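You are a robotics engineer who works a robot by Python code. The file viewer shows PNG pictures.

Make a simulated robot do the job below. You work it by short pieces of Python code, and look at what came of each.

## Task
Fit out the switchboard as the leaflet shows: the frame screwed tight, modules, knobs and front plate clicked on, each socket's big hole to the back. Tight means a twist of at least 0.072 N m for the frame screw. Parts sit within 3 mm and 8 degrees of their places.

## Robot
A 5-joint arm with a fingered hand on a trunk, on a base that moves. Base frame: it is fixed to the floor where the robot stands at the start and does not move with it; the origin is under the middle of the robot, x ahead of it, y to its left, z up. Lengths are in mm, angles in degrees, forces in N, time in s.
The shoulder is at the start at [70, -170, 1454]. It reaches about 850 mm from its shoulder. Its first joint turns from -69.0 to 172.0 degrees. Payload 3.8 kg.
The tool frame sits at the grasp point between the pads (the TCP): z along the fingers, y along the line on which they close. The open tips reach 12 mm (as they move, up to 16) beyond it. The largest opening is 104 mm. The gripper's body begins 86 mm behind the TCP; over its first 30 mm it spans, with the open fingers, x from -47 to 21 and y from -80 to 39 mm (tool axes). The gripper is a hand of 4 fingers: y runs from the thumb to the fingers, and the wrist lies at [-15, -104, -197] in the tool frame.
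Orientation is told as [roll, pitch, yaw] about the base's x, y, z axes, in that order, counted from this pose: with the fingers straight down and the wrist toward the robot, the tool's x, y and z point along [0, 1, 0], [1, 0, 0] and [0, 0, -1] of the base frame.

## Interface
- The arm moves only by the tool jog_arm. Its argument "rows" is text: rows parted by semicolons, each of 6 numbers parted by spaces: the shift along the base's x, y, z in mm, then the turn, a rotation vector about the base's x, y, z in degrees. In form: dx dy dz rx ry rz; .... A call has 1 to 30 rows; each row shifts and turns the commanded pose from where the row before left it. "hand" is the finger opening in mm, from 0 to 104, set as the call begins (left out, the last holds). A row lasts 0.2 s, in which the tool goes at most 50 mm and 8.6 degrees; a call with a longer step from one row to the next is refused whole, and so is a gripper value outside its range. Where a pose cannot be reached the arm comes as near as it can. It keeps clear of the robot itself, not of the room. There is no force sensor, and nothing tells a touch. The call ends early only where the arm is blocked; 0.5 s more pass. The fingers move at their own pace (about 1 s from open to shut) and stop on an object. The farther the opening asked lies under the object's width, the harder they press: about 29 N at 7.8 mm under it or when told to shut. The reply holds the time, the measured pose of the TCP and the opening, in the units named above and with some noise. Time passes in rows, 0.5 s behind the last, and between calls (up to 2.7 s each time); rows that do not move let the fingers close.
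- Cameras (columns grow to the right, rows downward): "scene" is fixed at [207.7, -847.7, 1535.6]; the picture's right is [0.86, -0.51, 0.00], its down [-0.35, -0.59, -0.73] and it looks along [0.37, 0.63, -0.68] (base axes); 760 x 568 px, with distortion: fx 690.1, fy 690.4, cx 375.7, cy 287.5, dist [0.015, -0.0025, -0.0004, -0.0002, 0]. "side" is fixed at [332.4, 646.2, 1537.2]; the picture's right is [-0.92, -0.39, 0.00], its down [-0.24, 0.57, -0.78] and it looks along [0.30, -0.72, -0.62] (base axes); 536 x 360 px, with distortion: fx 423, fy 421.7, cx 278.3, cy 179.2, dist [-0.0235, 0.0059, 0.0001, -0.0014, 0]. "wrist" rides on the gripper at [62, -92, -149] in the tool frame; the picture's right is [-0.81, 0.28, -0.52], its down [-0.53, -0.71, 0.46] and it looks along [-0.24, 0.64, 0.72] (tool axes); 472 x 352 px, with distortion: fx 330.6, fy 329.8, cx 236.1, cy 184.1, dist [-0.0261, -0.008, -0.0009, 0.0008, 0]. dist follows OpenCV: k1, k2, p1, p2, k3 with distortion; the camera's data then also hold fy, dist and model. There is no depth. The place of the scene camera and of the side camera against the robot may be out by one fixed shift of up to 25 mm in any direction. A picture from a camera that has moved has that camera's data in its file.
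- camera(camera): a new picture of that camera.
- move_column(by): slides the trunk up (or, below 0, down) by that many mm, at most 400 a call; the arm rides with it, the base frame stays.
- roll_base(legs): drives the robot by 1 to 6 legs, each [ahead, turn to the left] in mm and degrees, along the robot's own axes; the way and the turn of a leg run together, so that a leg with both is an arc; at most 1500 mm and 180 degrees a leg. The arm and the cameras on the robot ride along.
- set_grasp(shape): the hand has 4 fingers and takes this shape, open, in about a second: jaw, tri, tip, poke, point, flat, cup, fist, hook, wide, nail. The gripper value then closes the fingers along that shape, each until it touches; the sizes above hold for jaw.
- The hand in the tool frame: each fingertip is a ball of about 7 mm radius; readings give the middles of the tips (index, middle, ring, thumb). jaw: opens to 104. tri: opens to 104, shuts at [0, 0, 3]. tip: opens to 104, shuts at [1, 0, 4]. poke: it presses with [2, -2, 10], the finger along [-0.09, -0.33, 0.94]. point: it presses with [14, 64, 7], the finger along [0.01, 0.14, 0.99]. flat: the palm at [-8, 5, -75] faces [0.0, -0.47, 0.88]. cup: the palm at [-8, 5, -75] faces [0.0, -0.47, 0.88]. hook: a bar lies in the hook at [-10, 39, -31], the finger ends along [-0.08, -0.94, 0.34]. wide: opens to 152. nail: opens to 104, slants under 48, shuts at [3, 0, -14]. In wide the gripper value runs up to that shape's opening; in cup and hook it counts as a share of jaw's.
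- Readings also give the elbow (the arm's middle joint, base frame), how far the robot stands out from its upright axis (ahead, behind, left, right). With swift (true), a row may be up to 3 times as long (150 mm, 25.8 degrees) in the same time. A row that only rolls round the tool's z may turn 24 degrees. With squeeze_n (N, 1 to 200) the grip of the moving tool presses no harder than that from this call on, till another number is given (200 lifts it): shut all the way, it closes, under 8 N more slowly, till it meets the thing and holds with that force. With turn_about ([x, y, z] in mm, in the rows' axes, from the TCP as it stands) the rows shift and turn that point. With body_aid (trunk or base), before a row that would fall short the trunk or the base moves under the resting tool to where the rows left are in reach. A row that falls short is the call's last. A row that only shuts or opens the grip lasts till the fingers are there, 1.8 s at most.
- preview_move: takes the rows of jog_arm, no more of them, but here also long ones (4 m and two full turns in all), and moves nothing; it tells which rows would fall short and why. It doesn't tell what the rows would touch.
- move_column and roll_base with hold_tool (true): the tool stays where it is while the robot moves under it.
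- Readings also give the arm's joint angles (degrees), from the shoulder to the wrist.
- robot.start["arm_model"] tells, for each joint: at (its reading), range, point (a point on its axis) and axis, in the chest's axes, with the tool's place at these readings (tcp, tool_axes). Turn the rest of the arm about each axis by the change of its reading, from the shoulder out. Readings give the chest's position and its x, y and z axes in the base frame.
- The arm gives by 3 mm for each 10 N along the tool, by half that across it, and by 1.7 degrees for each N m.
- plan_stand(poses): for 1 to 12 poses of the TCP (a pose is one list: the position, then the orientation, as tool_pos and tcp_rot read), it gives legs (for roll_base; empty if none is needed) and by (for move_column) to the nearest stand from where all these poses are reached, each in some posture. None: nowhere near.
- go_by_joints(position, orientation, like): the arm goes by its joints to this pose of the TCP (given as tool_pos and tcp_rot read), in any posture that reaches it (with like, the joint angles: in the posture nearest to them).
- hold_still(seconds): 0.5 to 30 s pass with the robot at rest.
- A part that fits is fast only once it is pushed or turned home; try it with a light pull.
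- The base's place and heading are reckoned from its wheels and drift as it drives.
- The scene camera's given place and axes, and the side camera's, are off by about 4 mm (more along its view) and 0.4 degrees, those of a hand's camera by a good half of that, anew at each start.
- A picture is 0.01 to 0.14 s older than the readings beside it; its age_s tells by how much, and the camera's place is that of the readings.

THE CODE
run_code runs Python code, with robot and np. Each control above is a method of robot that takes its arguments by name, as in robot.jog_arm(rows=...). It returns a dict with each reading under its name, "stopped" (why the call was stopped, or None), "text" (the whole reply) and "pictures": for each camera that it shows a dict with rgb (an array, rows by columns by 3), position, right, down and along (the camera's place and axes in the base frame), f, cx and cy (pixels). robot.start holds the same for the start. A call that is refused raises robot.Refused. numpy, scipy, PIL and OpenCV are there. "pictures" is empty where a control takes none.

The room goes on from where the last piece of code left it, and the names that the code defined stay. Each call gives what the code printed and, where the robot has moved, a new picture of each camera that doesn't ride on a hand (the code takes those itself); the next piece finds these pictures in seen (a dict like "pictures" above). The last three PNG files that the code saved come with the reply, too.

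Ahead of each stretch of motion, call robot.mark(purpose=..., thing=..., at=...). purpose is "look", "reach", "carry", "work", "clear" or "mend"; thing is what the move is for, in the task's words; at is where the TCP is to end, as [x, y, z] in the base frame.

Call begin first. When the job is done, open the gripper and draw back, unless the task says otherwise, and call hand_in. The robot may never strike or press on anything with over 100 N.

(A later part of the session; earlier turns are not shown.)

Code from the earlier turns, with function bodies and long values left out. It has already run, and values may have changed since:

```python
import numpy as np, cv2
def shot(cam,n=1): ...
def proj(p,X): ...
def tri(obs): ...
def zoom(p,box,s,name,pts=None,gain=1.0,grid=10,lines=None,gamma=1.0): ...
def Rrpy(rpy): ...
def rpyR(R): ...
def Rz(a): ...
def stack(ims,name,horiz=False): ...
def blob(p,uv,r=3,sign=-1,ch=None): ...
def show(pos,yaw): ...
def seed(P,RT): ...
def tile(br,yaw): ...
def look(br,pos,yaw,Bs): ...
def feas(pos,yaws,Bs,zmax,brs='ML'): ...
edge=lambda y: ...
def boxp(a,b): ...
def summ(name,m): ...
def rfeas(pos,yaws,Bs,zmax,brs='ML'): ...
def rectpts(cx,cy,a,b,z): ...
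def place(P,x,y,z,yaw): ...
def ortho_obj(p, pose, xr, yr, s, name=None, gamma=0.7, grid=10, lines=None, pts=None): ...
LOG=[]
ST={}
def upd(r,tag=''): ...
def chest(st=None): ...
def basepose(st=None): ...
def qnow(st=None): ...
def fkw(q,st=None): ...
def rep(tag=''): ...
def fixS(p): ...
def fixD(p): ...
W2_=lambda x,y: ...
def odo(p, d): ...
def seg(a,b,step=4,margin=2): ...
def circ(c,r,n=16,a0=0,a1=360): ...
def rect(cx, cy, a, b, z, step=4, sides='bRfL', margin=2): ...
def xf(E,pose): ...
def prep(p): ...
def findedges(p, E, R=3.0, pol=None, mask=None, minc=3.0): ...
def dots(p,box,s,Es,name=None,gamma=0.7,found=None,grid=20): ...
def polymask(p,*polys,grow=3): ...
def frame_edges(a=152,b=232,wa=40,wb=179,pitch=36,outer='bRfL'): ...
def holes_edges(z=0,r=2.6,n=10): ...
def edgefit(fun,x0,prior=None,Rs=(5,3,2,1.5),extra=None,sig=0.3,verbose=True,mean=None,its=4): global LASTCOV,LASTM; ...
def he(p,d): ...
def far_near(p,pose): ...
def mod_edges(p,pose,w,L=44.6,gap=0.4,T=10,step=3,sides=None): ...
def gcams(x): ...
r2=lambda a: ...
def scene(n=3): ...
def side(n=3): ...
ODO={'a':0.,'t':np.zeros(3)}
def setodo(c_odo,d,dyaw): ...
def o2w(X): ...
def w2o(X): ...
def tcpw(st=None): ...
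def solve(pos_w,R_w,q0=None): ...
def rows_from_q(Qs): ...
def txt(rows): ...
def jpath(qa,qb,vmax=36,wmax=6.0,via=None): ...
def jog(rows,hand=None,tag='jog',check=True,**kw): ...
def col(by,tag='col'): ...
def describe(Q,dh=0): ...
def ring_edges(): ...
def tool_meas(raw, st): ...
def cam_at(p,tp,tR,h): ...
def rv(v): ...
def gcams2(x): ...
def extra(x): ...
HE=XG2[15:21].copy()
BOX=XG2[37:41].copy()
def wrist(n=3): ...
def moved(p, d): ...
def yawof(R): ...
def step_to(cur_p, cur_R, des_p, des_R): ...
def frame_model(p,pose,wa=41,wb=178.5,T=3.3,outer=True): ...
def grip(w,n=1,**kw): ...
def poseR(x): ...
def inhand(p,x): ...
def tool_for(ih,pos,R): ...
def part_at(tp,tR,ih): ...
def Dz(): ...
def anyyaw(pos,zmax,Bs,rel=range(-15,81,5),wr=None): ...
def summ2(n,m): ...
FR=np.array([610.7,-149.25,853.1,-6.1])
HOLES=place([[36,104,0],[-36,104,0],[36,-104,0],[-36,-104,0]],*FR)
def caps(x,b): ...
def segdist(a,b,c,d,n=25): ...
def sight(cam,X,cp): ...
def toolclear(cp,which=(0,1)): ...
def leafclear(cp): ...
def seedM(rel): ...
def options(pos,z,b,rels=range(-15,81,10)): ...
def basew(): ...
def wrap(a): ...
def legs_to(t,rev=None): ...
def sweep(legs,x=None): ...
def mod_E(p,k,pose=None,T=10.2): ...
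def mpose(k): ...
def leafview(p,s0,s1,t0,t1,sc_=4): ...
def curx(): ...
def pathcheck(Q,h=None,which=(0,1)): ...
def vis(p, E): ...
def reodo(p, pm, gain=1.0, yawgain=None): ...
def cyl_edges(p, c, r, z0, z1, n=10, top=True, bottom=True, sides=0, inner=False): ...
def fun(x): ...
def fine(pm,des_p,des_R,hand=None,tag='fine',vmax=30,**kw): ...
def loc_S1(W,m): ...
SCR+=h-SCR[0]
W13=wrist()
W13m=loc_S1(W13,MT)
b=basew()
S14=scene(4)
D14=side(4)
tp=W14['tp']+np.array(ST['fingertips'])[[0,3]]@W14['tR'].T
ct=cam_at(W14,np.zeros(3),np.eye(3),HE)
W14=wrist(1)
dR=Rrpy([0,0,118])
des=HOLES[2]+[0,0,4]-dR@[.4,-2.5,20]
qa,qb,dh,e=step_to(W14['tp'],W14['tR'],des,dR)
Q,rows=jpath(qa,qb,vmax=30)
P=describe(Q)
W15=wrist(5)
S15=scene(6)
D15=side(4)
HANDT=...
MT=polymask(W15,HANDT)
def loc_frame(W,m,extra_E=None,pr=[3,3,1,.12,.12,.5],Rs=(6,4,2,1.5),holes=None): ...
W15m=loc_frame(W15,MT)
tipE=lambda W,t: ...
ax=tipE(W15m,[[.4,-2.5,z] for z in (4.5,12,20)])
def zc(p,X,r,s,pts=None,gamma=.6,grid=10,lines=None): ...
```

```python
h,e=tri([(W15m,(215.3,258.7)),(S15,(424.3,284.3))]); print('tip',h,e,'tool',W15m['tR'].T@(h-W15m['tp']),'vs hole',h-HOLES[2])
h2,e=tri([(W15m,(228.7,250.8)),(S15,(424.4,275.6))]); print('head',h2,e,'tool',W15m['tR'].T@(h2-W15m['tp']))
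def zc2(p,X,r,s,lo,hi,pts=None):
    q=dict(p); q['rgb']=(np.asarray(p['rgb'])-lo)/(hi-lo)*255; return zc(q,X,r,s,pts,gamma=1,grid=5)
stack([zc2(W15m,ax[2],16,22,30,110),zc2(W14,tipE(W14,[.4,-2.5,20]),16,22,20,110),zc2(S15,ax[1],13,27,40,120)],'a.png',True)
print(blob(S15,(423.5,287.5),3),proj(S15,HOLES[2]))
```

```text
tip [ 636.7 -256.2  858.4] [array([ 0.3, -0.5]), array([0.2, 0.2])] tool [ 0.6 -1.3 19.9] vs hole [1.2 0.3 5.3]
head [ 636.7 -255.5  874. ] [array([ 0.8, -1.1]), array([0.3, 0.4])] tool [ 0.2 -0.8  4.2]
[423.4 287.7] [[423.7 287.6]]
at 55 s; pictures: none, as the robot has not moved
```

```python
TIP=np.array([.55,-1.5,19.9]); dR=Rrpy([0,0,117.7])
des=HOLES[2]+[0,.3,-3]-dR@TIP
dh=fine(W15m,des,dR); rep('fine'); col(dh); rep('down'); print(ST['fingertips'],des)
W16=wrist(4); S16=scene(6); W16m=loc_frame(W16,MT)
ax=tipE(W16m,[[.2,-1,4.3],TIP]); print(ax-HOLES[2])
stack([zc2(W16m,ax[1],22,16,30,110,np.vstack([ax,HOLES[2]])),zc2(S16,HOLES[2]+[0,0,8],13,27,40,120)],'b.png',True)
```

```text
rows [[-1.24, 0.09, 0.23, 0.06, 0.27, 0.02]] dh -8.5
fine t 55.4 tcp [634.3, -246.1, 877.3] [-0.1, 0.0, 118.2] gap 5.6 q [-56.9 107.4  82.2  39.5  59.8] h 1265.1 base [  42.4 -365.    61.6] model err [ 2.   0.1 -0.5] [-0.01, 0.0, 0.03] 
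down t 56.3 tcp [635.1, -245.6, 869.6] [-0.1, 0.0, 118.2] gap 5.6 q [-56.9 107.4  82.2  39.5  59.8] h 1257.1 base [  43.8 -365.3   61.6] model err [ 1.4  0.9 -0.2] [-0.01, 0.01, 0.03] 
[[0.8, 5.7, 4.4], [-9.6, -1.9, -58.5], [-26.0, -4.0, -66.0], [0.3, -12.0, 2.7]] [ 635.2 -254.6  870. ]
fit [(73, 60), (142, 142), (0, 0)]
[0.25, -0.99, 0.05, -0.04, 0.1, -0.01] tcp [ 635.1 -254.8  869.5] [ -0.    0.  117.8]
[[-0.   0.7 12.1]
 [-0.1  0.1 -3.5]]
at 56 s; pictures: scene, side, b.png
```

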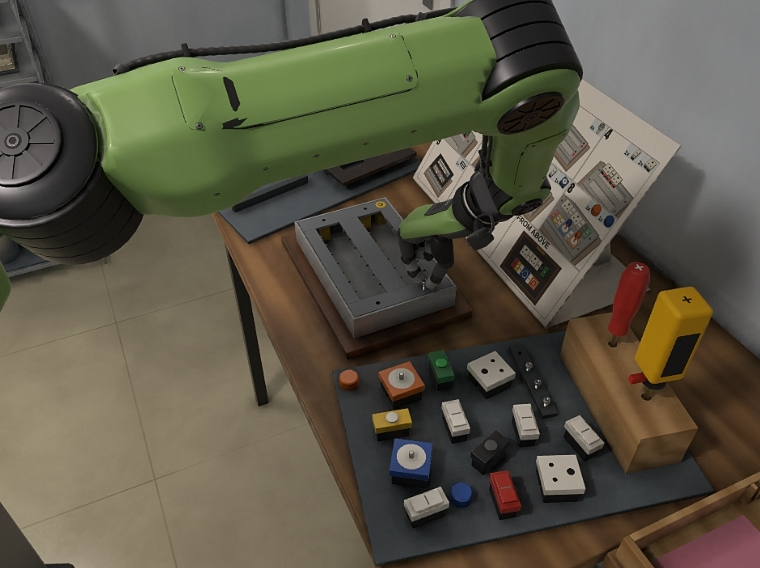

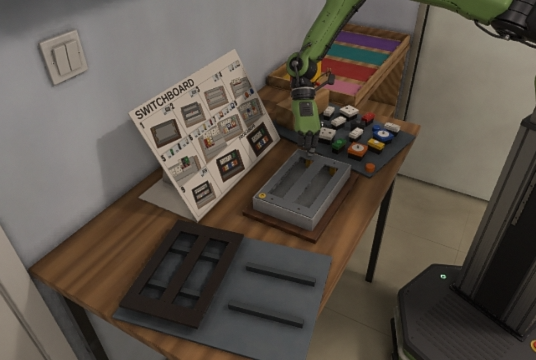

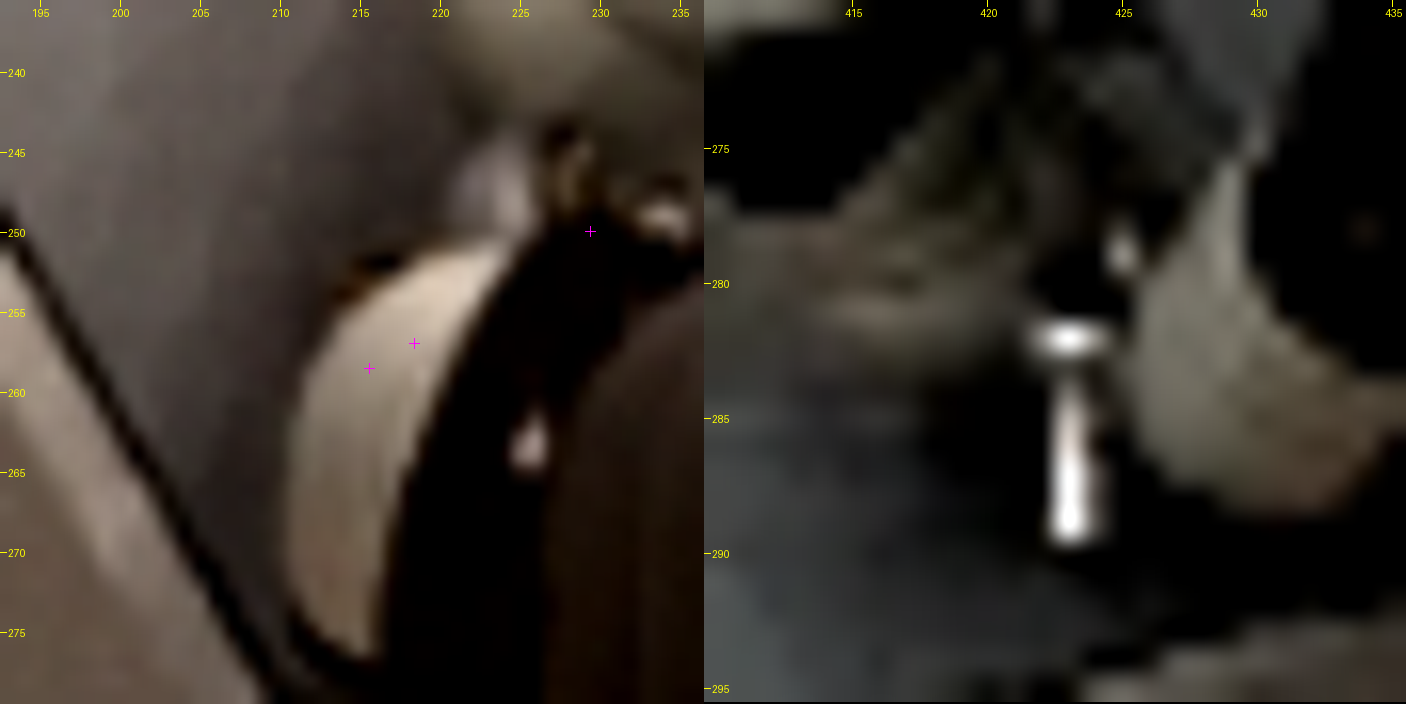

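```python
col(-4); rep('down'); print(ST['fingertips'])
W17=wrist(4); S17=scene(6); W17m=loc_frame(W17,MT)
ax=tipE(W17m,[[.2,-1,4.3],TIP]); print(ax-HOLES[2])
stack([zc2(W17m,ax[1],22,16,10,130),zc2(S16,HOLES[2]+[0,0,8],11,22,10,130),zc2(S17,HOLES[2]+[0,0,8],11,22,10,130)],'a.png',True)
```

```text
down t 57.1 tcp [633.3, -245.9, 866.2] [-0.1, 0.0, 118.2] gap 5.6 q [-56.9 107.5  82.1  39.6  59.9] h 1252.1 base [  42.9 -364.    61.6] model err [ 0.  -1.   0.9] [0.04, -0.0, 0.02] 
[[2.6, 3.8, 3.4], [-9.6, -1.9, -58.5], [-26.0, -4.0, -66.0], [0.6, -9.9, 1.4]]
fit [(70, 59), (142, 140), (0, 0)]
[0.98, -0.68, -0.03, 0.01, 0.12, 0.02] tcp [ 635.3 -254.7  865.4] [  0.    0.  117.8]
[[ 0.1  0.8  8. ]
 [ 0.   0.2 -7.6]]
at 57 s; pictures: scene, side, a.png
```

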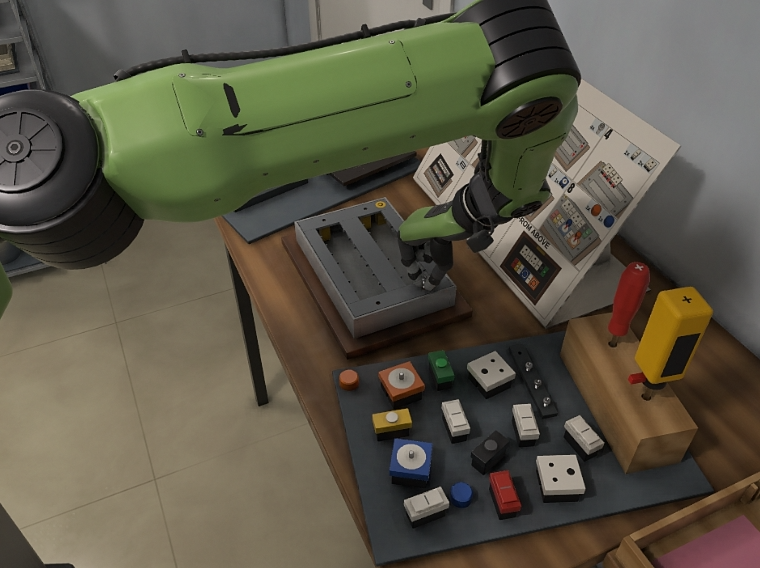

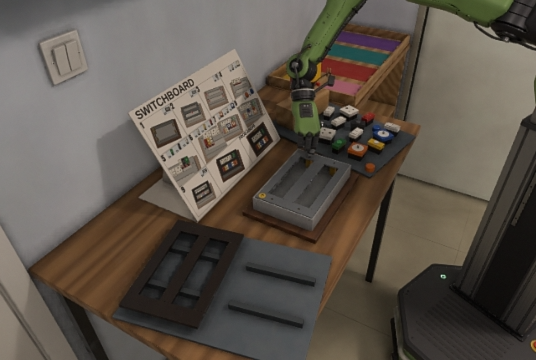

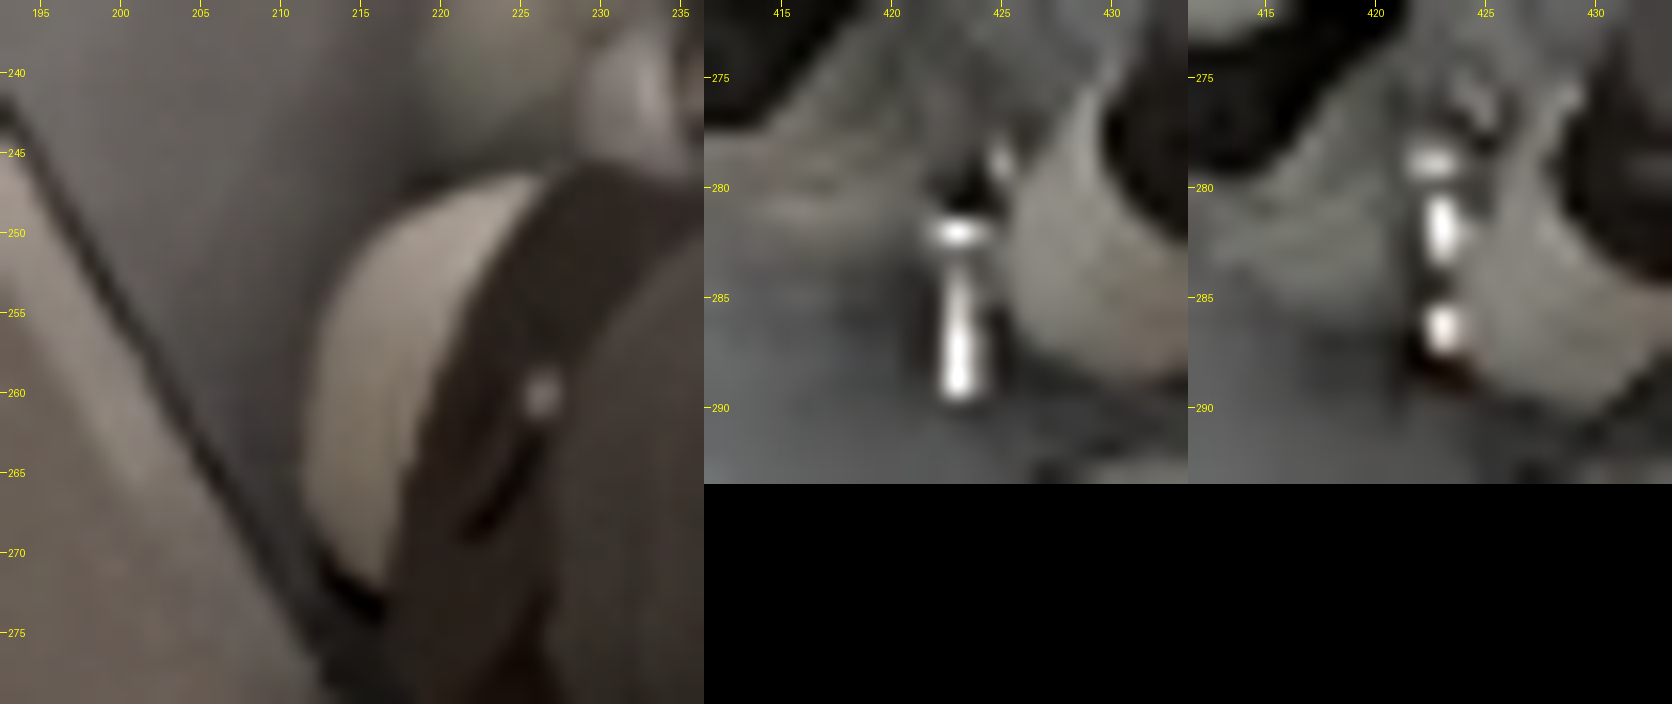

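```python
S17=scene(10); D17=side(6); W17b=wrist(6); W17m['rgb']=W17b['rgb']
def scr_lines(p,head,tip,rh=5,rs=2.5):
    a=np.array(head)-tip; L=np.linalg.norm(a); a/=L; u=np.cross(a,[0,1,0]); u/=np.linalg.norm(u); v=np.cross(a,u); t=np.linspace(0,2*np.pi,25)
    ring=lambda c,r:proj(p,c+r*(np.outer(np.cos(t),u)+np.outer(np.sin(t),v)))
    return [ring(head+1.8*a,rh),ring(head-1.8*a,rh),ring(np.array(tip),rs)]
h,e=tri([(W17m,(236.8,243.3)),(S17,(423.6,277.7))]); print(h-HOLES[2],e,W17m['tR'].T@(h-W17m['tp']))
tp=tipE(W17m,np.array(ST['fingertips'])[[0,3]]); print(tp-HOLES[2])
hl=lambda p:[proj(p,circ(HOLES[2],3,24)[:,:3])]
stack([zc(W17m,h,28,12,None,lines=hl(W17m)+scr_lines(W17m,h,h-[0,0,15.5])),zc(W17m,h,28,12),zc(S17,HOLES[2]+[0,0,8],13,25,lines=hl(S17)+scr_lines(S17,h,h-[0,0,15.5]))],'b.png',True)
```

```text
[-1.1 -0.2 19.2] [array([ 0.6, -0.6]), array([0.2, 0.3])] [ 1.7 -1.4 -6.9]
[[-4.2  3.9  8.9]
 [ 3.9 -7.2 10.9]]
at 57 s; pictures: b.png
```

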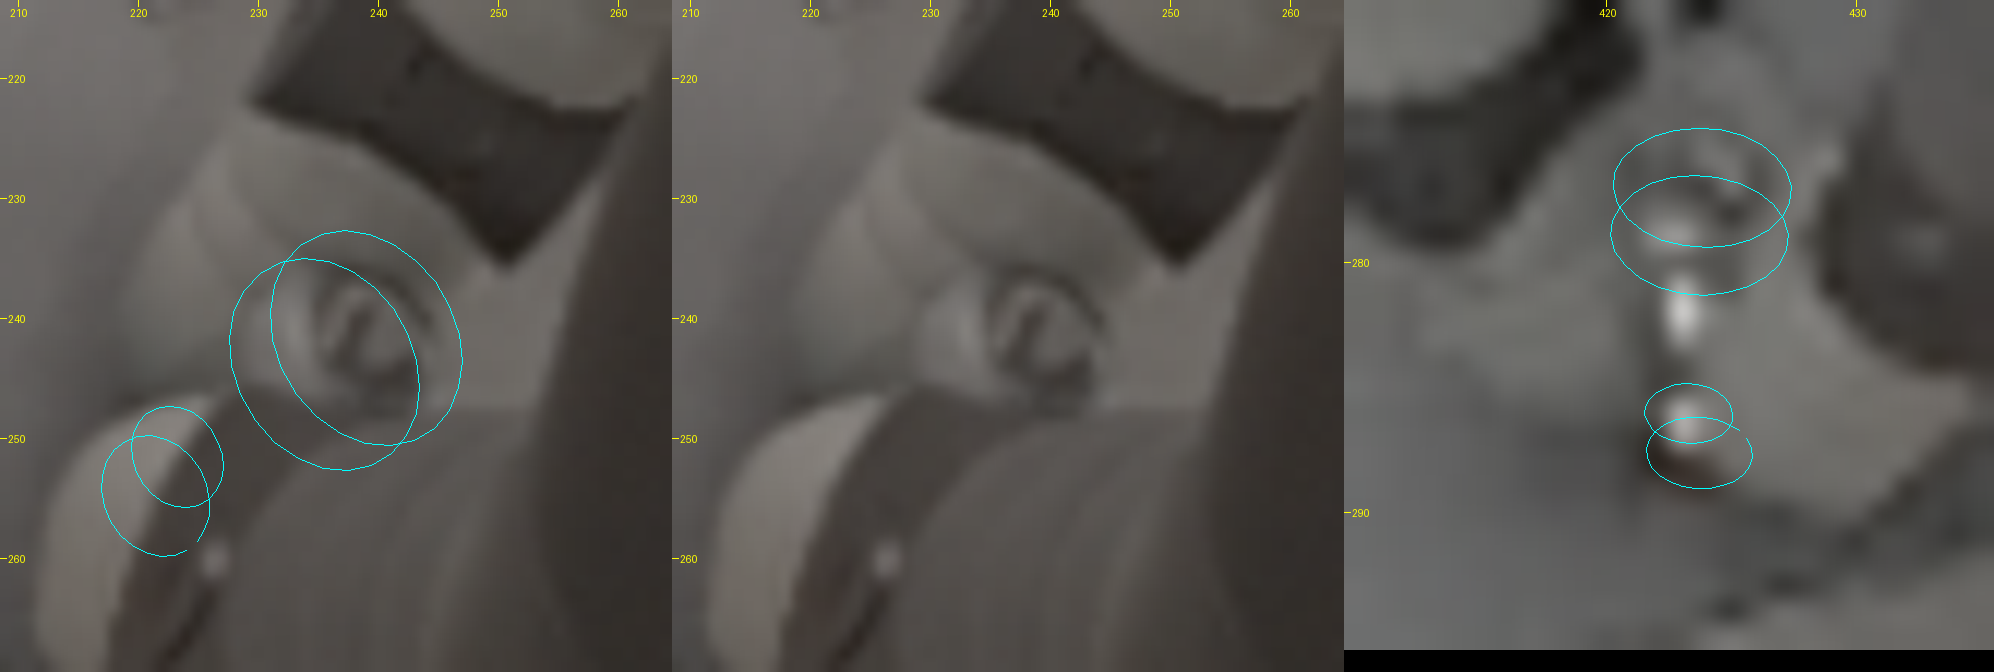

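```python
robot.mark(purpose='mend',thing='frame screw',at=w2o(W17m['tp']+[.4,.6,-4]).tolist())
dh=fine(W17m,W17m['tp']+[.36,.6,-4],Rrpy([0,0,117.8])); col(dh); rep('down'); print(ST['fingertips'])
W18=wrist(4); S18=scene(8); W18m=loc_frame(W18,MT)
stack([zc(W18m,h-[0,0,4],28,11),zc2(S17,HOLES[2]+[0,0,8],11,25,10,130),zc2(S18,HOLES[2]+[0,0,8],11,25,10,130)],'a.png',True)
```

```text
rows [[0.36, 0.61, 0.64, 0.03, -0.03, 0.03]] dh -4.6
down t 58.0 tcp [633.3, -245.4, 865.9] [-0.2, 0.2, 118.1] gap 5.2 q [-56.8 107.7  81.9  39.7  60.1] h 1250.9 base [  40.2 -365.9   61.6] model err [ 0.2  0.1 -1. ] [-0.11, 0.06, -0.02] 
[[2.6, 3.8, 3.4], [-9.6, -1.9, -58.5], [-26.0, -4.0, -66.0], [0.6, -9.8, 2.0]]
fit [(71, 59), (142, 140), (0, 0)]
[0.58, -0.06, 0.22, 0.05, 0.14, 0.03] tcp [ 635.3 -254.3  865.3] [ -0.2   0.1 117.7]
at 58 s; pictures: scene, side, a.png
```

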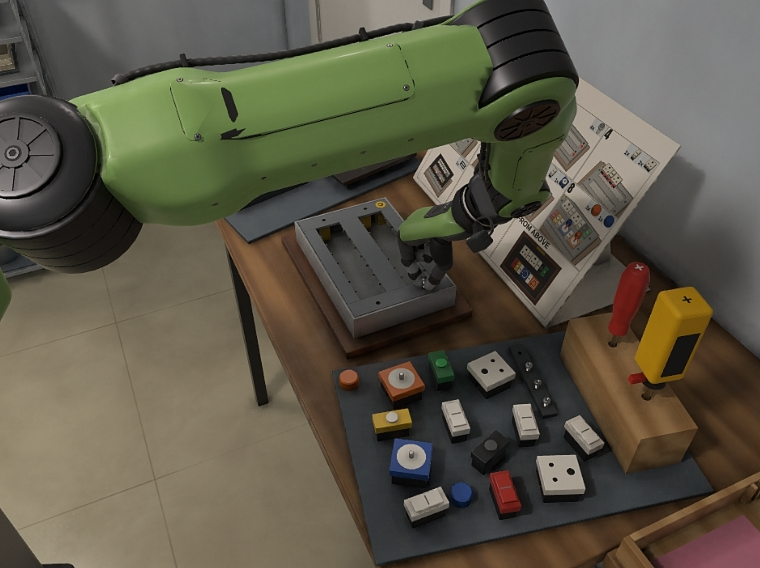

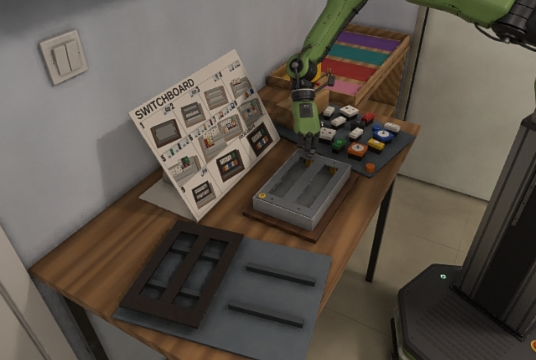

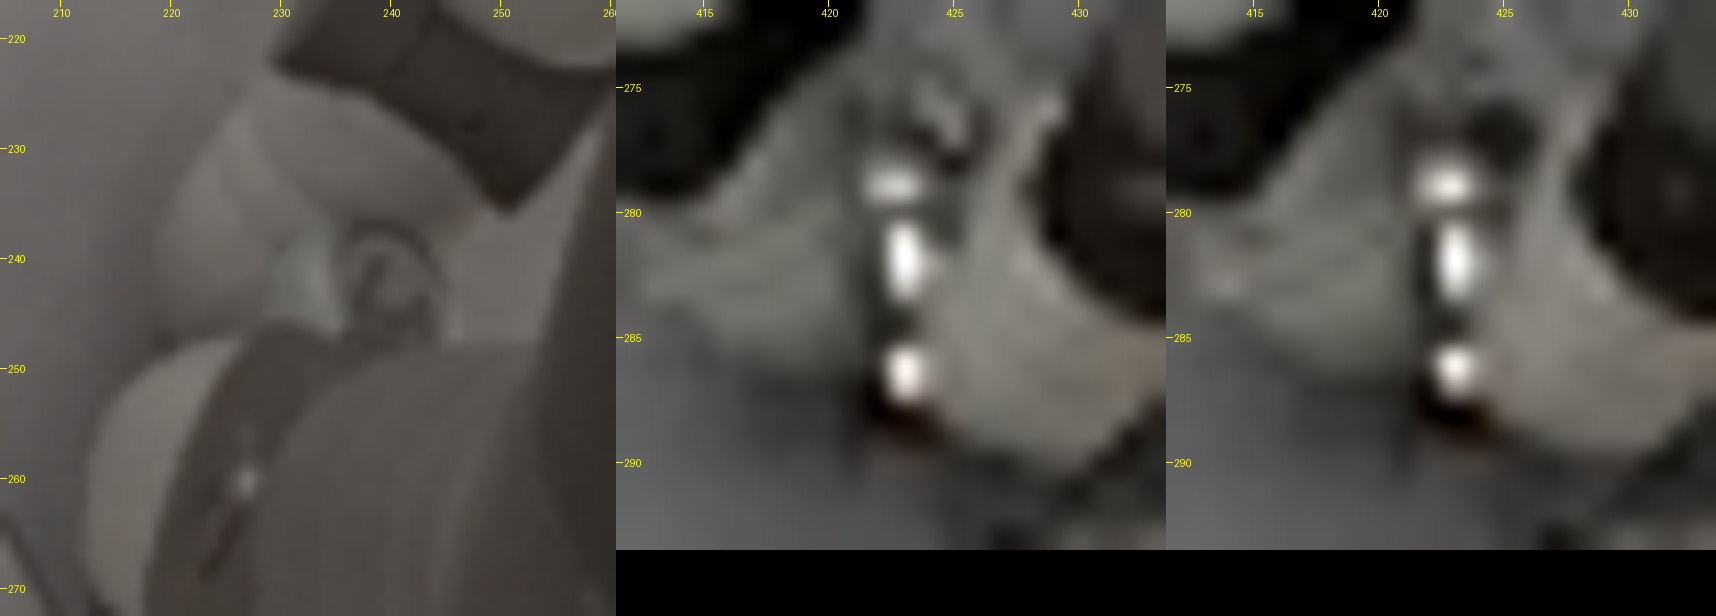

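```python
for tag,s in LOG[-6:]:
    print(tag,s['clock'],s['stopped'],s['tool_pos'],s['chest position'],s['trunk travel left (down, up)'],s['elbow'],[k for k in s if k not in LOG[0][1]])
print(LOG[-1][1]['text'])
print([(t,s['clock'],s['trunk travel left (down, up)'][1],s['chest position'][2],s['tool_pos'][2]) for t,s in LOG])
```

```text
col 54.9 None [635.6, -245.0, 878.5] [42.1, -365.0, 1265.2] [-716.0, 224.0] [560.8, -445.8, 1293.9] []
fine 55.4 None [634.3, -246.1, 877.3] [42.4, -365.0, 1265.1] [-716.0, 224.0] [560.7, -446.2, 1294.3] ["joints allow a turn about the tool's z of"]
col 56.3 None [635.1, -245.6, 869.6] [43.8, -365.3, 1257.1] [-708.0, 232.0] [556.9, -447.8, 1286.9] []
col 57.1 None [633.3, -245.9, 866.2] [42.9, -364.0, 1252.1] [-704.0, 236.0] [560.8, -449.2, 1284.0] []
fine 57.5 None [633.3, -245.9, 866.2] [42.8, -364.0, 1252.1] [-704.0, 236.0] [560.8, -449.2, 1284.0] ["joints allow a turn about the tool's z of"]
col 58.0 None [633.3, -245.4, 865.9] [40.2, -365.9, 1250.9] [-699.0, 241.0] [559.1, -445.4, 1279.7] []
clock: 58.0
tool_pos: [633.3, -245.4, 865.9]
tcp_rot: [-0.2, 0.2, 118.1]
finger_gap: 5.2
shape: tip
fingertips: [[2.6, 3.8, 3.4], [-9.6, -1.9, -58.5], [-26.0, -4.0, -66.0], [0.6, -9.8, 2.0]]
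joint angles: [-56.8, 107.7, 0.0, 81.9, 0.0, 39.7, 60.1]
elbow: [559.1, -445.4, 1279.7]
trunk travel left (down, up): [-699.0, 241.0]
robot x, y, heading: [44.9, -364.1, 61.4]
stands out: [442.0, 272.0, 309.0, 617.0]
chest position: [40.2, -365.9, 1250.9]
chest axes: [[0.4754, 0.8798, 0.0019], [-0.8798, 0.4754, -0.0013], [-0.002, -0.0011, 1.0]]
[('start', 0.0, 33.0, 1454.3, 1005.5), ('roll', 8.7, 33.0, 1454.6, 1005.7), ('', 9.6, 33.0, 1454.6, 1005.7), ('jog', 12.2, 33.0, 1454.6, 1090.2), ('col', 15.2, 258.0, 1229.6, 864.3), ('jog', 15.7, 258.0, 1231.0, 864.8), ('col', 16.8, 294.0, 1195.3, 829.6), ('grip', 18.1, 294.0, 1195.3, 828.3), ('col', 19.8, 189.0, 1297.4, 933.5), ('jog', 23.3, 189.0, 1297.7, 885.2), ('col', 24.3, 207.0, 1281.4, 867.7), ('jog', 25.5, 207.0, 1281.5, 867.3), ('col', 26.4, 220.0, 1267.3, 854.0), ('grip', 27.9, 220.0, 1267.3, 853.7), ('col', 29.4, 140.0, 1347.0, 932.5), ('roll', 38.1, 141.0, 1347.5, 933.4), ('jog', 39.9, 141.0, 1346.6, 855.2), ('', 40.8, 141.0, 1346.6, 855.3), ('fine', 44.2, 141.0, 1346.6, 855.9), ('col', 45.4, 169.0, 1320.4, 828.1), ('grip', 46.1, 169.0, 1319.7, 827.8), ('col', 46.9, 171.0, 1317.1, 827.4), ('grip', 48.0, 171.0, 1317.1, 827.8), ('col', 49.4, 101.0, 1387.0, 895.5), ('jog', 53.0, 101.0, 1387.8, 1000.0), ('col', 54.9, 224.0, 1265.2, 878.5), ('fine', 55.4, 224.0, 1265.1, 877.3), ('col', 56.3, 232.0, 1257.1, 869.6), ('col', 57.1, 236.0, 1252.1, 866.2), ('fine', 57.5, 236.0, 1252.1, 866.2), ('col', 58.0, 241.0, 1250.9, 865.9)]
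at 58 s; pictures: none, as the robot has not moved
```

```python
col(4.5); rep('ease'); print(ST['fingertips'],ST['trunk travel left (down, up)'])
W19=wrist(6); S19=scene(10); W19m=loc_frame(W19,MT)
def glint(p,uv,r=1.6):
    return blob(p,uv,r,+1)
for S,g in ((S15,(424,276.8)),(S16,(423,282)),(S18,(422.8,279)),(S19,(422.8,278.7))): print('head glint',r2(glint(S,g)))
def rowc(S,v0,v1,u0):
    a=S['rgb'].mean(2)[v0:v1+1,u0-2:u0+3].mean(0); a=np.clip(a-np.sort(a)[1],0,None); return round(float((a*np.arange(u0-2,u0+3)).sum()/a.sum()),2)
print('shank u',rowc(S15,283,285,424),rowc(S16,287,289,423),rowc(S18,286,287,423),rowc(S19,285,287,423))
stack([zc2(W19m,h,18,18,20,110),zc2(S19,HOLES[2]+[0,0,8],11,25,10,130)],'b.png',True)
```

```text
ease t 58.8 tcp [633.4, -245.8, 866.1] [0.0, -0.2, 118.1] gap 5.2 q [-56.7 107.4  81.8  40.1  60. ] h 1251.8 base [  43.2 -364.3   61.6] model err [-1.3 -0.9 -0.6] [-0.03, 0.02, -0.03] 
[[2.6, 3.8, 3.4], [-9.6, -1.9, -58.5], [-26.0, -4.0, -66.0], [0.6, -9.8, 2.0]] [-703.0, 237.0]
fit [(73, 62), (142, 141), (0, 0)]
[0.91, -0.51, 0.01, 0.01, 0.17, 0.03] tcp [ 635.4 -254.7  865.4] [  0.1  -0.2 117.8]
head glint [423.97, 276.78]
head glint [423.03, 282.0]
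head glint [422.75, 278.88]
head glint [422.99, 278.88]
shank u 423.84 423.15 423.73 423.57
at 59 s; pictures: scene, side, b.png
```

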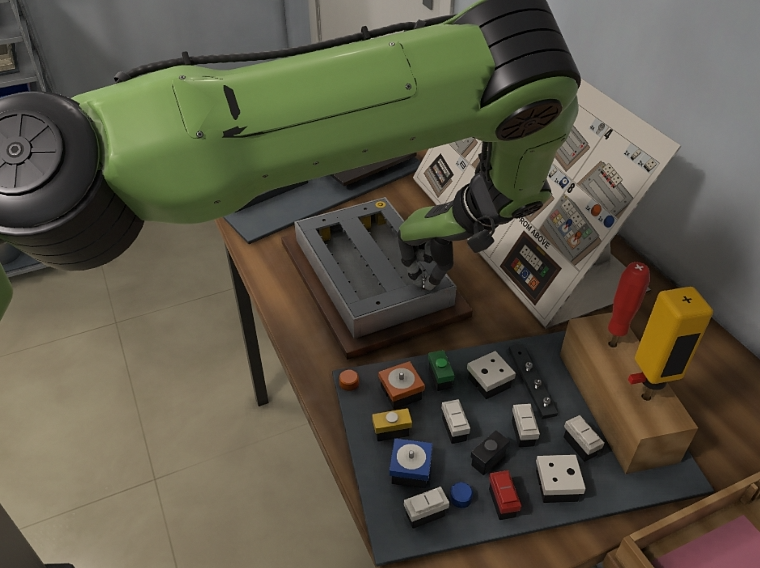

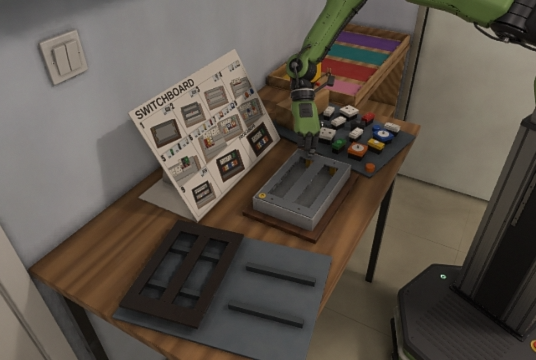

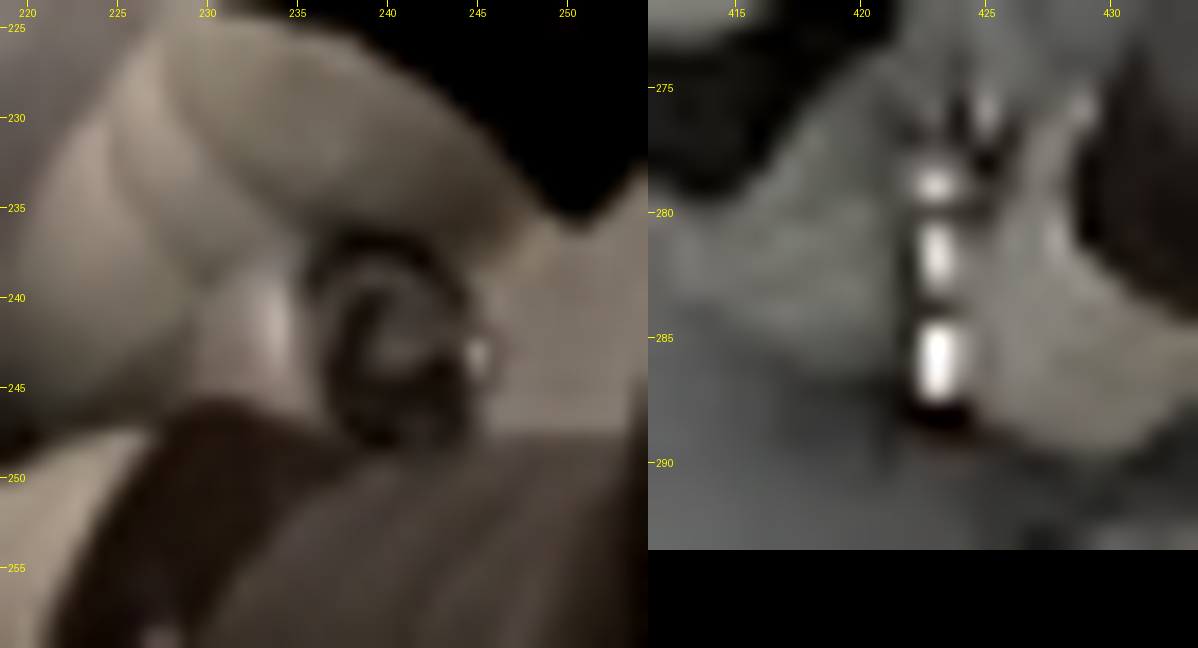

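```python
dh=fine(W19m,W19m['tp']+[.3,.55,0],W19m['tR']); rep('fine')
grip(9,squeeze_n=2); rep()
W20=wrist(6); S20=scene(10); W20m=loc_frame(W20,MT)
stack([zc(W20m,h,30,11),zc2(S20,HOLES[2]+[0,0,8],13,25,10,130)],'a.png',True)
```

```text
rows [[0.3, 0.55, 0.59, -0.0, -0.0, 0.0]] dh -0.6
fine t 59.2 tcp [634.9, -245.3, 866.4] [0.0, -0.3, 118.1] gap 5.1 q [-56.7 107.5  81.8  40.2  60. ] h 1251.8 base [  43.7 -364.3   61.6] model err [ 0.1 -0.8 -0.5] [0.08, 0.01, -0.17] 
grip 9 gap 7.5 tips [[2.1, 6.4, 1.7], [-9.6, -1.9, -58.5], [-26.0, -4.0, -66.0], [0.2, -11.5, 2.2]] t 60.3
 t 60.3 tcp [634.4, -244.9, 866.4] [0.0, -0.3, 118.1] gap 7.5 q [-56.6 107.5  82.   40.   60. ] h 1251.9 base [  43.7 -364.3   61.6] model err [ 0.1 -1.2 -0.8] [-0.01, 0.06, -0.15] 
fit [(72, 59), (141, 141), (0, 0)]
[0.4, -0.2, -0.17, -0.05, 0.12, 0.07] tcp [ 635.6 -253.7  866. ] [  0.1  -0.3 117.8]
at 60 s; pictures: scene, side, a.png
```

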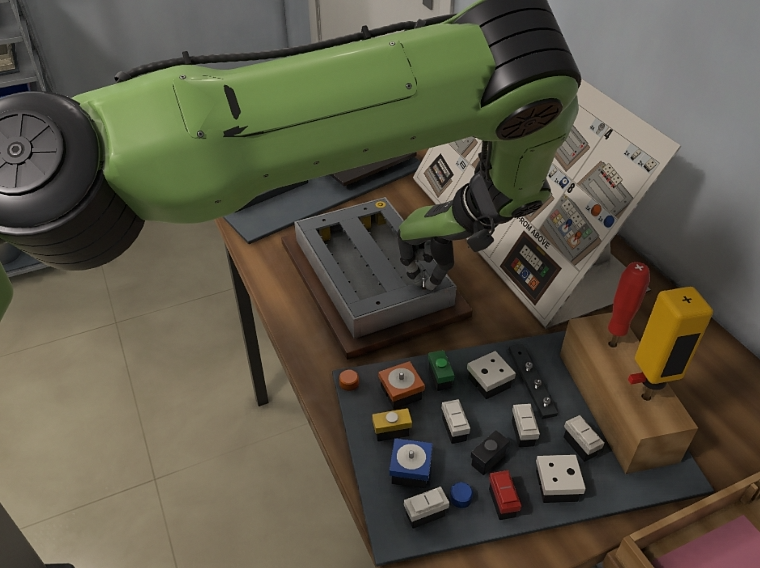

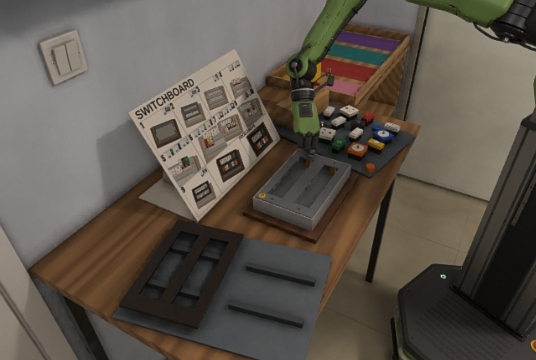

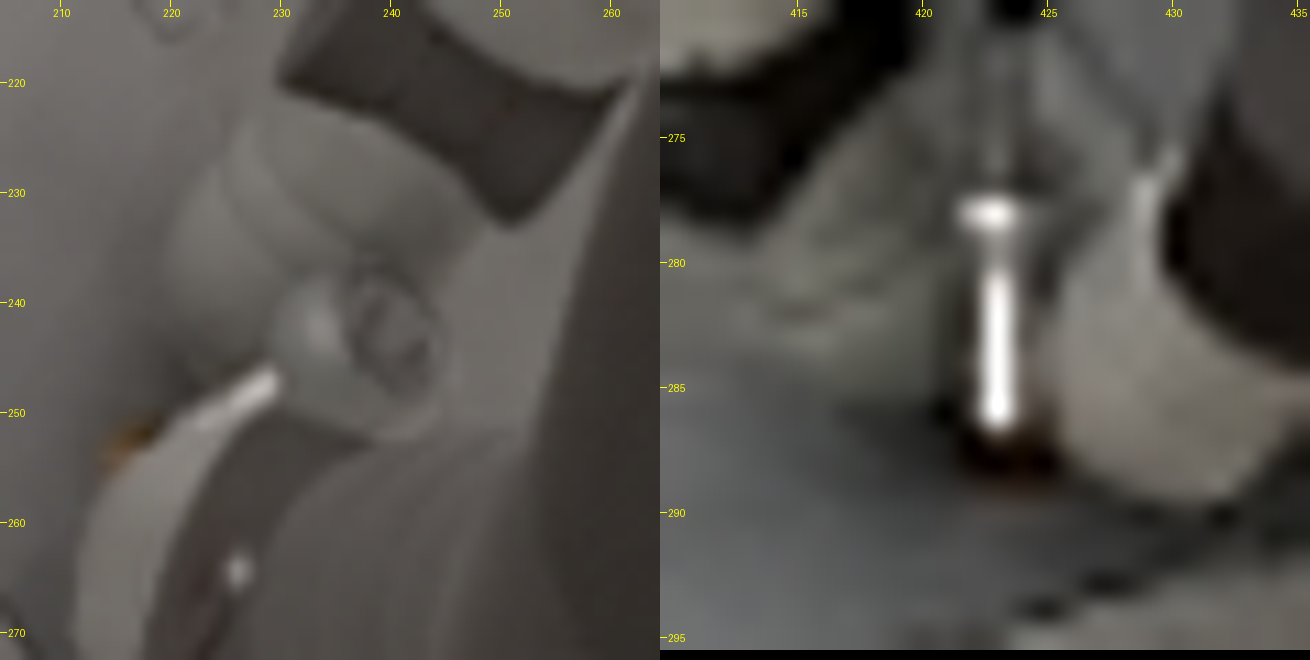

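```python
hd,e=tri([(W20m,(237.0,243.8)),(S20,(423.4,276.8))]); print(hd-HOLES[2],e)
tpp=hd-[0,0,15.5]; print(proj(W20m,tpp),proj(S20,tpp))
print(r2(glint(S20,(423,278))),rowc(S20,281,283,423),rowc(S20,284,286,423))
stack([zc(W20m,hd-[0,0,8],22,20,None,lines=hl(W20m)+scr_lines(W20m,hd,tpp,4.6,2.2),gamma=.5),zc(S20,HOLES[2]+[0,0,8],12,30,lines=hl(S20)+scr_lines(S20,hd,tpp,4.6,2.2))],'b.png',True)
```

```text
[-0.4  1.1 19.4] [array([ 0.7, -0.8]), array([0.2, 0.3])]
[[223.7 251.9]] [[423.2 285.2]]
[422.79, 278.16] 423.23 423.22
at 60 s; pictures: b.png
```

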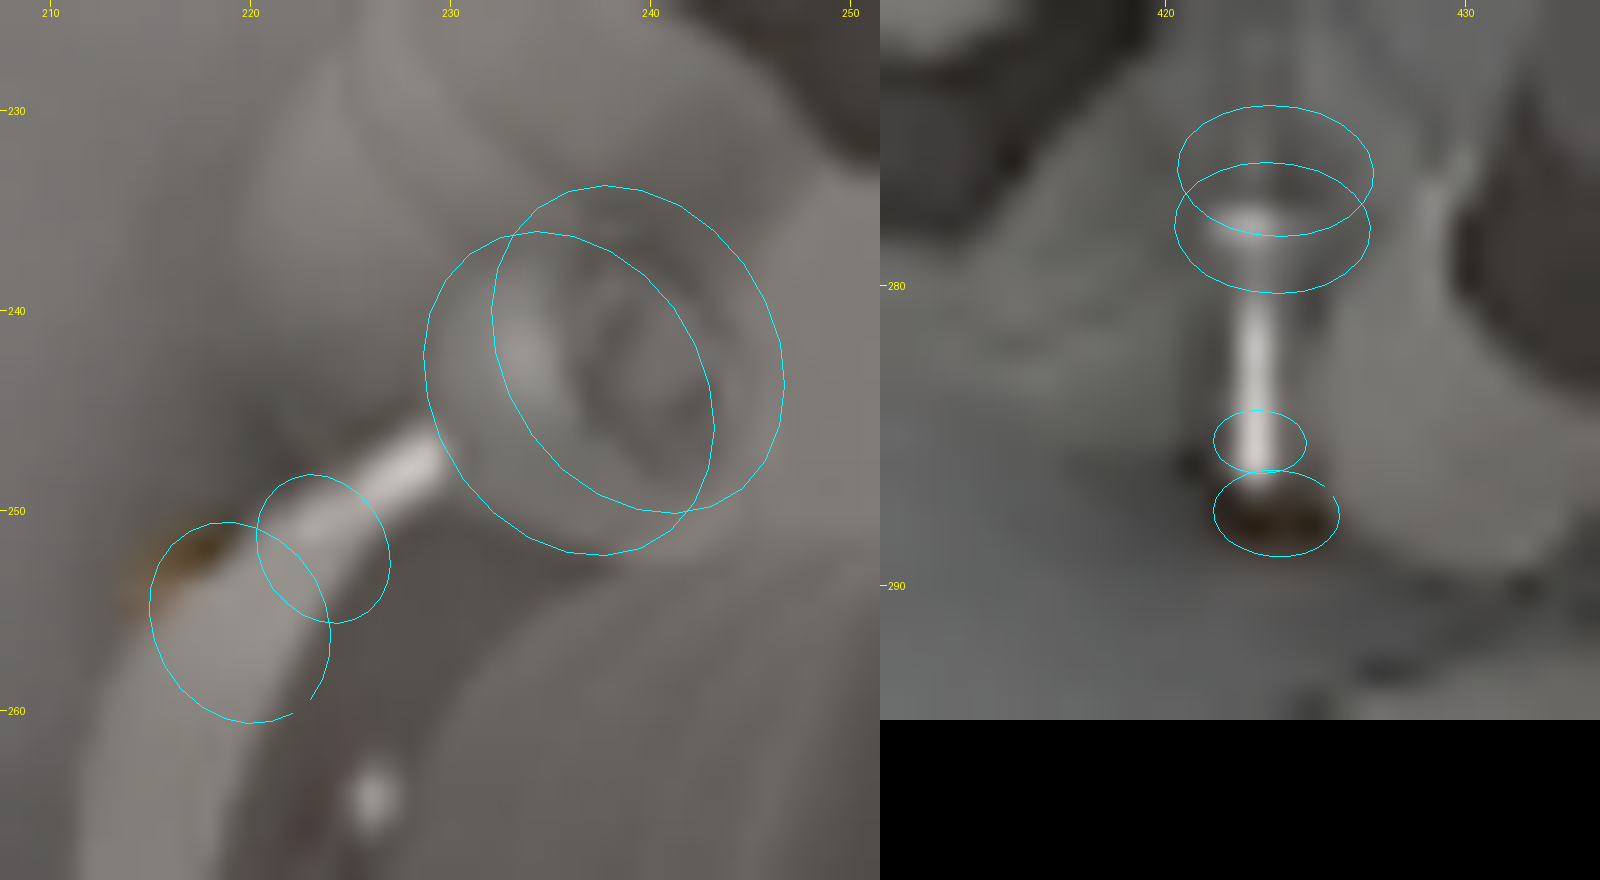

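```python
dh=fine(W20m,W20m['tp']+[-.2,-.75,0],W20m['tR']); rep('fine')
W21=wrist(4); W21m=loc_frame(W21,MT); S21a=scene(6); print(r2(glint(S21a,(423,278.5))),rowc(S21a,284,286,423))
im0=zc(W21m,hd-[0,0,8],22,12,gamma=.5)
grip(13); rep()
W21=wrist(6); S21=scene(10); W21m=loc_frame(W21,MT)
stack([im0,zc(W21m,hd-[0,0,8],26,12,gamma=.5),zc2(S21,HOLES[2]+[0,0,8],13,22,10,130)],'a.png',True)
```

```text
rows [[-0.19, -0.75, -0.65, -0.0, 0.0, 0.0]] dh 0.7
fine t 60.6 tcp [634.4, -244.9, 866.4] [0.0, -0.3, 118.1] gap 7.5 q [-56.6 107.5  81.9  40.   60. ] h 1251.9 base [  43.7 -364.3   61.6] model err [-0.7 -1.  -0.8] [0.0, 0.14, -0.1] 
fit [(73, 62), (141, 141), (0, 0)]
[0.37, -0.21, -0.18, -0.04, 0.12, 0.07] tcp [ 635.7 -253.7  865.9] [  0.1  -0.3 117.8]
[422.79, 278.15] 423.22
grip 13 gap 10.9 tips [[1.0, 12.0, 4.2], [-9.4, -4.5, -52.0], [-25.2, -6.1, -57.0], [-0.8, -15.2, 3.1]] t 61.5
 t 61.5 tcp [633.9, -245.5, 865.6] [0.0, -0.3, 118.1] gap 10.9 q [-56.6 107.5  81.9  40.1  60.1] h 1251.9 base [  43.4 -364.6   61.6] model err [-0.5 -1.3 -1.9] [0.01, 0.02, -0.07] 
fit [(67, 56), (140, 140), (0, 0)]
[0.67, -0.03, 0.48, -0.03, 0.15, 0.07] tcp [ 635.7 -253.9  866.3] [  0.1  -0.3 117.7]
at 62 s; pictures: scene, side, a.png
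```

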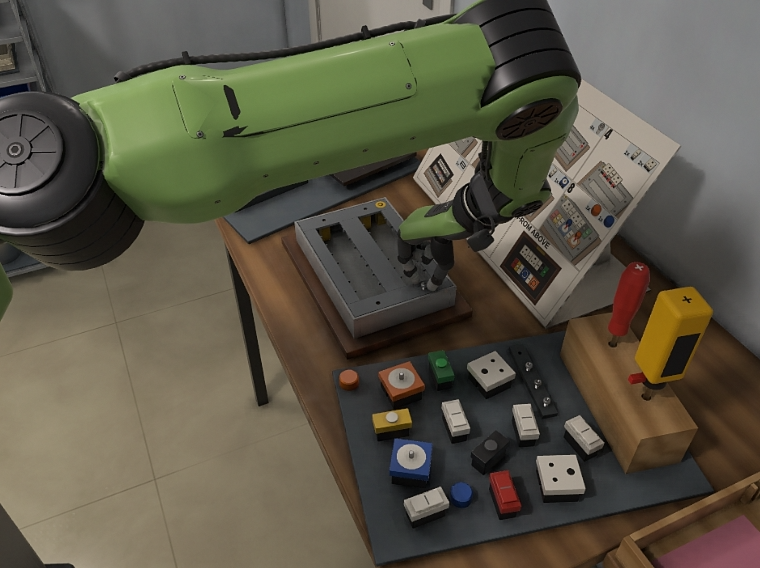

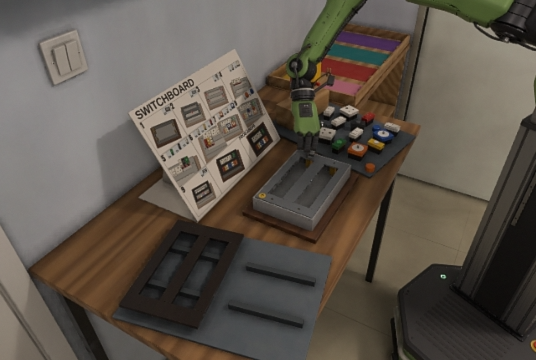

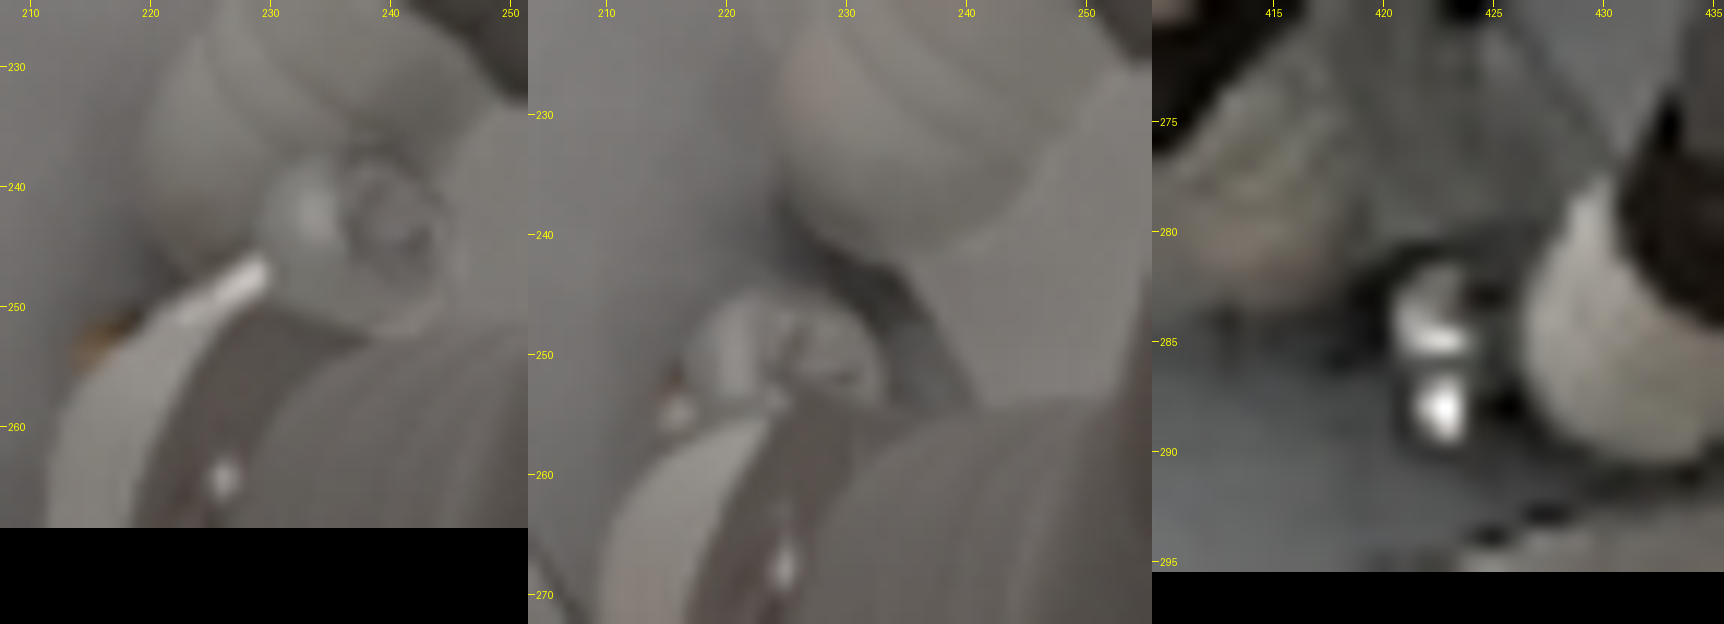

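```python
def nowpose():
    p=shot('wrist',1); tp,tR=tool_meas(p,ST); return o2w(tp),Rz(ODO['a'])@tR
def travel(des,dR,zhover,zsafe,hand=None,start=None,which=(0,1),dry=False,vmax=34,via=None,q_seed=None,lastfree=0,marks=None):
    tp,tR=nowpose() if start is None else (start['tp'],start['tR'])
    xa,ea=solve(tp,tR); xb,eb=solve(des,dR,xa[:5] if q_seed is None else q_seed); assert max(ea,eb)<0.5,(ea,eb,xb)
    Q,rows=jpath(xa[:5],xb[:5],vmax=vmax,via=via); P=tp+np.vstack([[0,0,0],np.cumsum(rows[:,:3],0)])@Rz(ODO['a']).T
    need=np.array([zsafe(p) if callable(zsafe) else zsafe for p in P]); need[-1]=max(zhover,need[-1] if callable(zsafe) else 0)
    up=max(0,(need-P[:,2]).max()); up=0 if up<1.5 else up
    h=xa[5]+up; print('travel: up %.0f, n %d, z %.0f..%.0f, end z %.0f, h %.0f, q'%(up,len(rows),P[:,2].min()+up,P[:,2].max()+up,P[-1,2]+up,h),xb); pathcheck(Q,h,which)
    assert h<1487.5
    if dry: return P+[0,0,up]
    if up: col(up)
    if marks: robot.mark(**marks)
    r=jog(rows,hand=hand); 
    if r['stopped'] or np.linalg.norm((o2w(r['tool_pos'])-P[-1]-[0,0,up]))>6: rep('UNEXPECTED'); print(r['text'][:600]); raise RuntimeError('travel off')
    dz=zhover-(P[-1,2]+up)
    if dz<-6: col(dz)
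    rep('hover')
def inbox(p,m=0):
    q=Rz(-FR[3])[:2,:2]@(np.array(p[:2])-FR[:2]); return abs(q[0])<80+m and abs(q[1])<120+m
zs_empty=lambda p: 885 if inbox(p,35) else 858
def mk_(purpose,thing,at): return dict(purpose=purpose,thing=thing,at=[float(v) for v in w2o(at)])
PIN=np.array([.4,-1.6,4.5]); dR=Rrpy([0,0,47]); des=SCR[1]-dR@PIN
robot.mark(**mk_('clear','frame screw',W21m['tp']+[0,0,100]))
travel(des,dR,858,zs_empty,hand=19,start=W21m,marks=mk_('reach','frame screw',des))
print(ST['fingertips'])
W22=wrist(); MT2=polymask(W22,HANDT,[(200,260),(225,205),(260,200),(260,320),(205,300)])
W22m=loc_S1(W22,MT2)
zc(W22m,SCR[1],60,6,SCR).save('w.png')
```

```text
travel: up 116, n 15, z 858..982, end z 858, h 1367, q [ -51.3   73.1   76.3    4.8   84.3 1335.1]
clear tools 32 hand leaflet 75 fing
hover t 67.0 tcp [693.9, -416.6, 857.4] [-0.1, 0.0, 47.4] gap 19.2 q [-51.2  72.9  76.5   4.4  84.1] h 1367.2 base [  43.6 -364.7   61.6] model err [1.1 0.8 0.1] [0.05, 0.05, 0.08] 
[[-0.3, 15.7, 4.0], [-9.7, -4.2, -47.1], [-25.7, -6.9, -55.1], [0.7, -17.3, 3.1]]
fit [(58, 58), (66, 66), (9, 0), (21, 21)]
[-0.29, -0.8, -0.42, -0.02, 0.04, 0.02] [ 692.6 -426.1  856.2] [-0.1  0.1 47. ]
at 67 s; pictures: scene, side, w.png
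```

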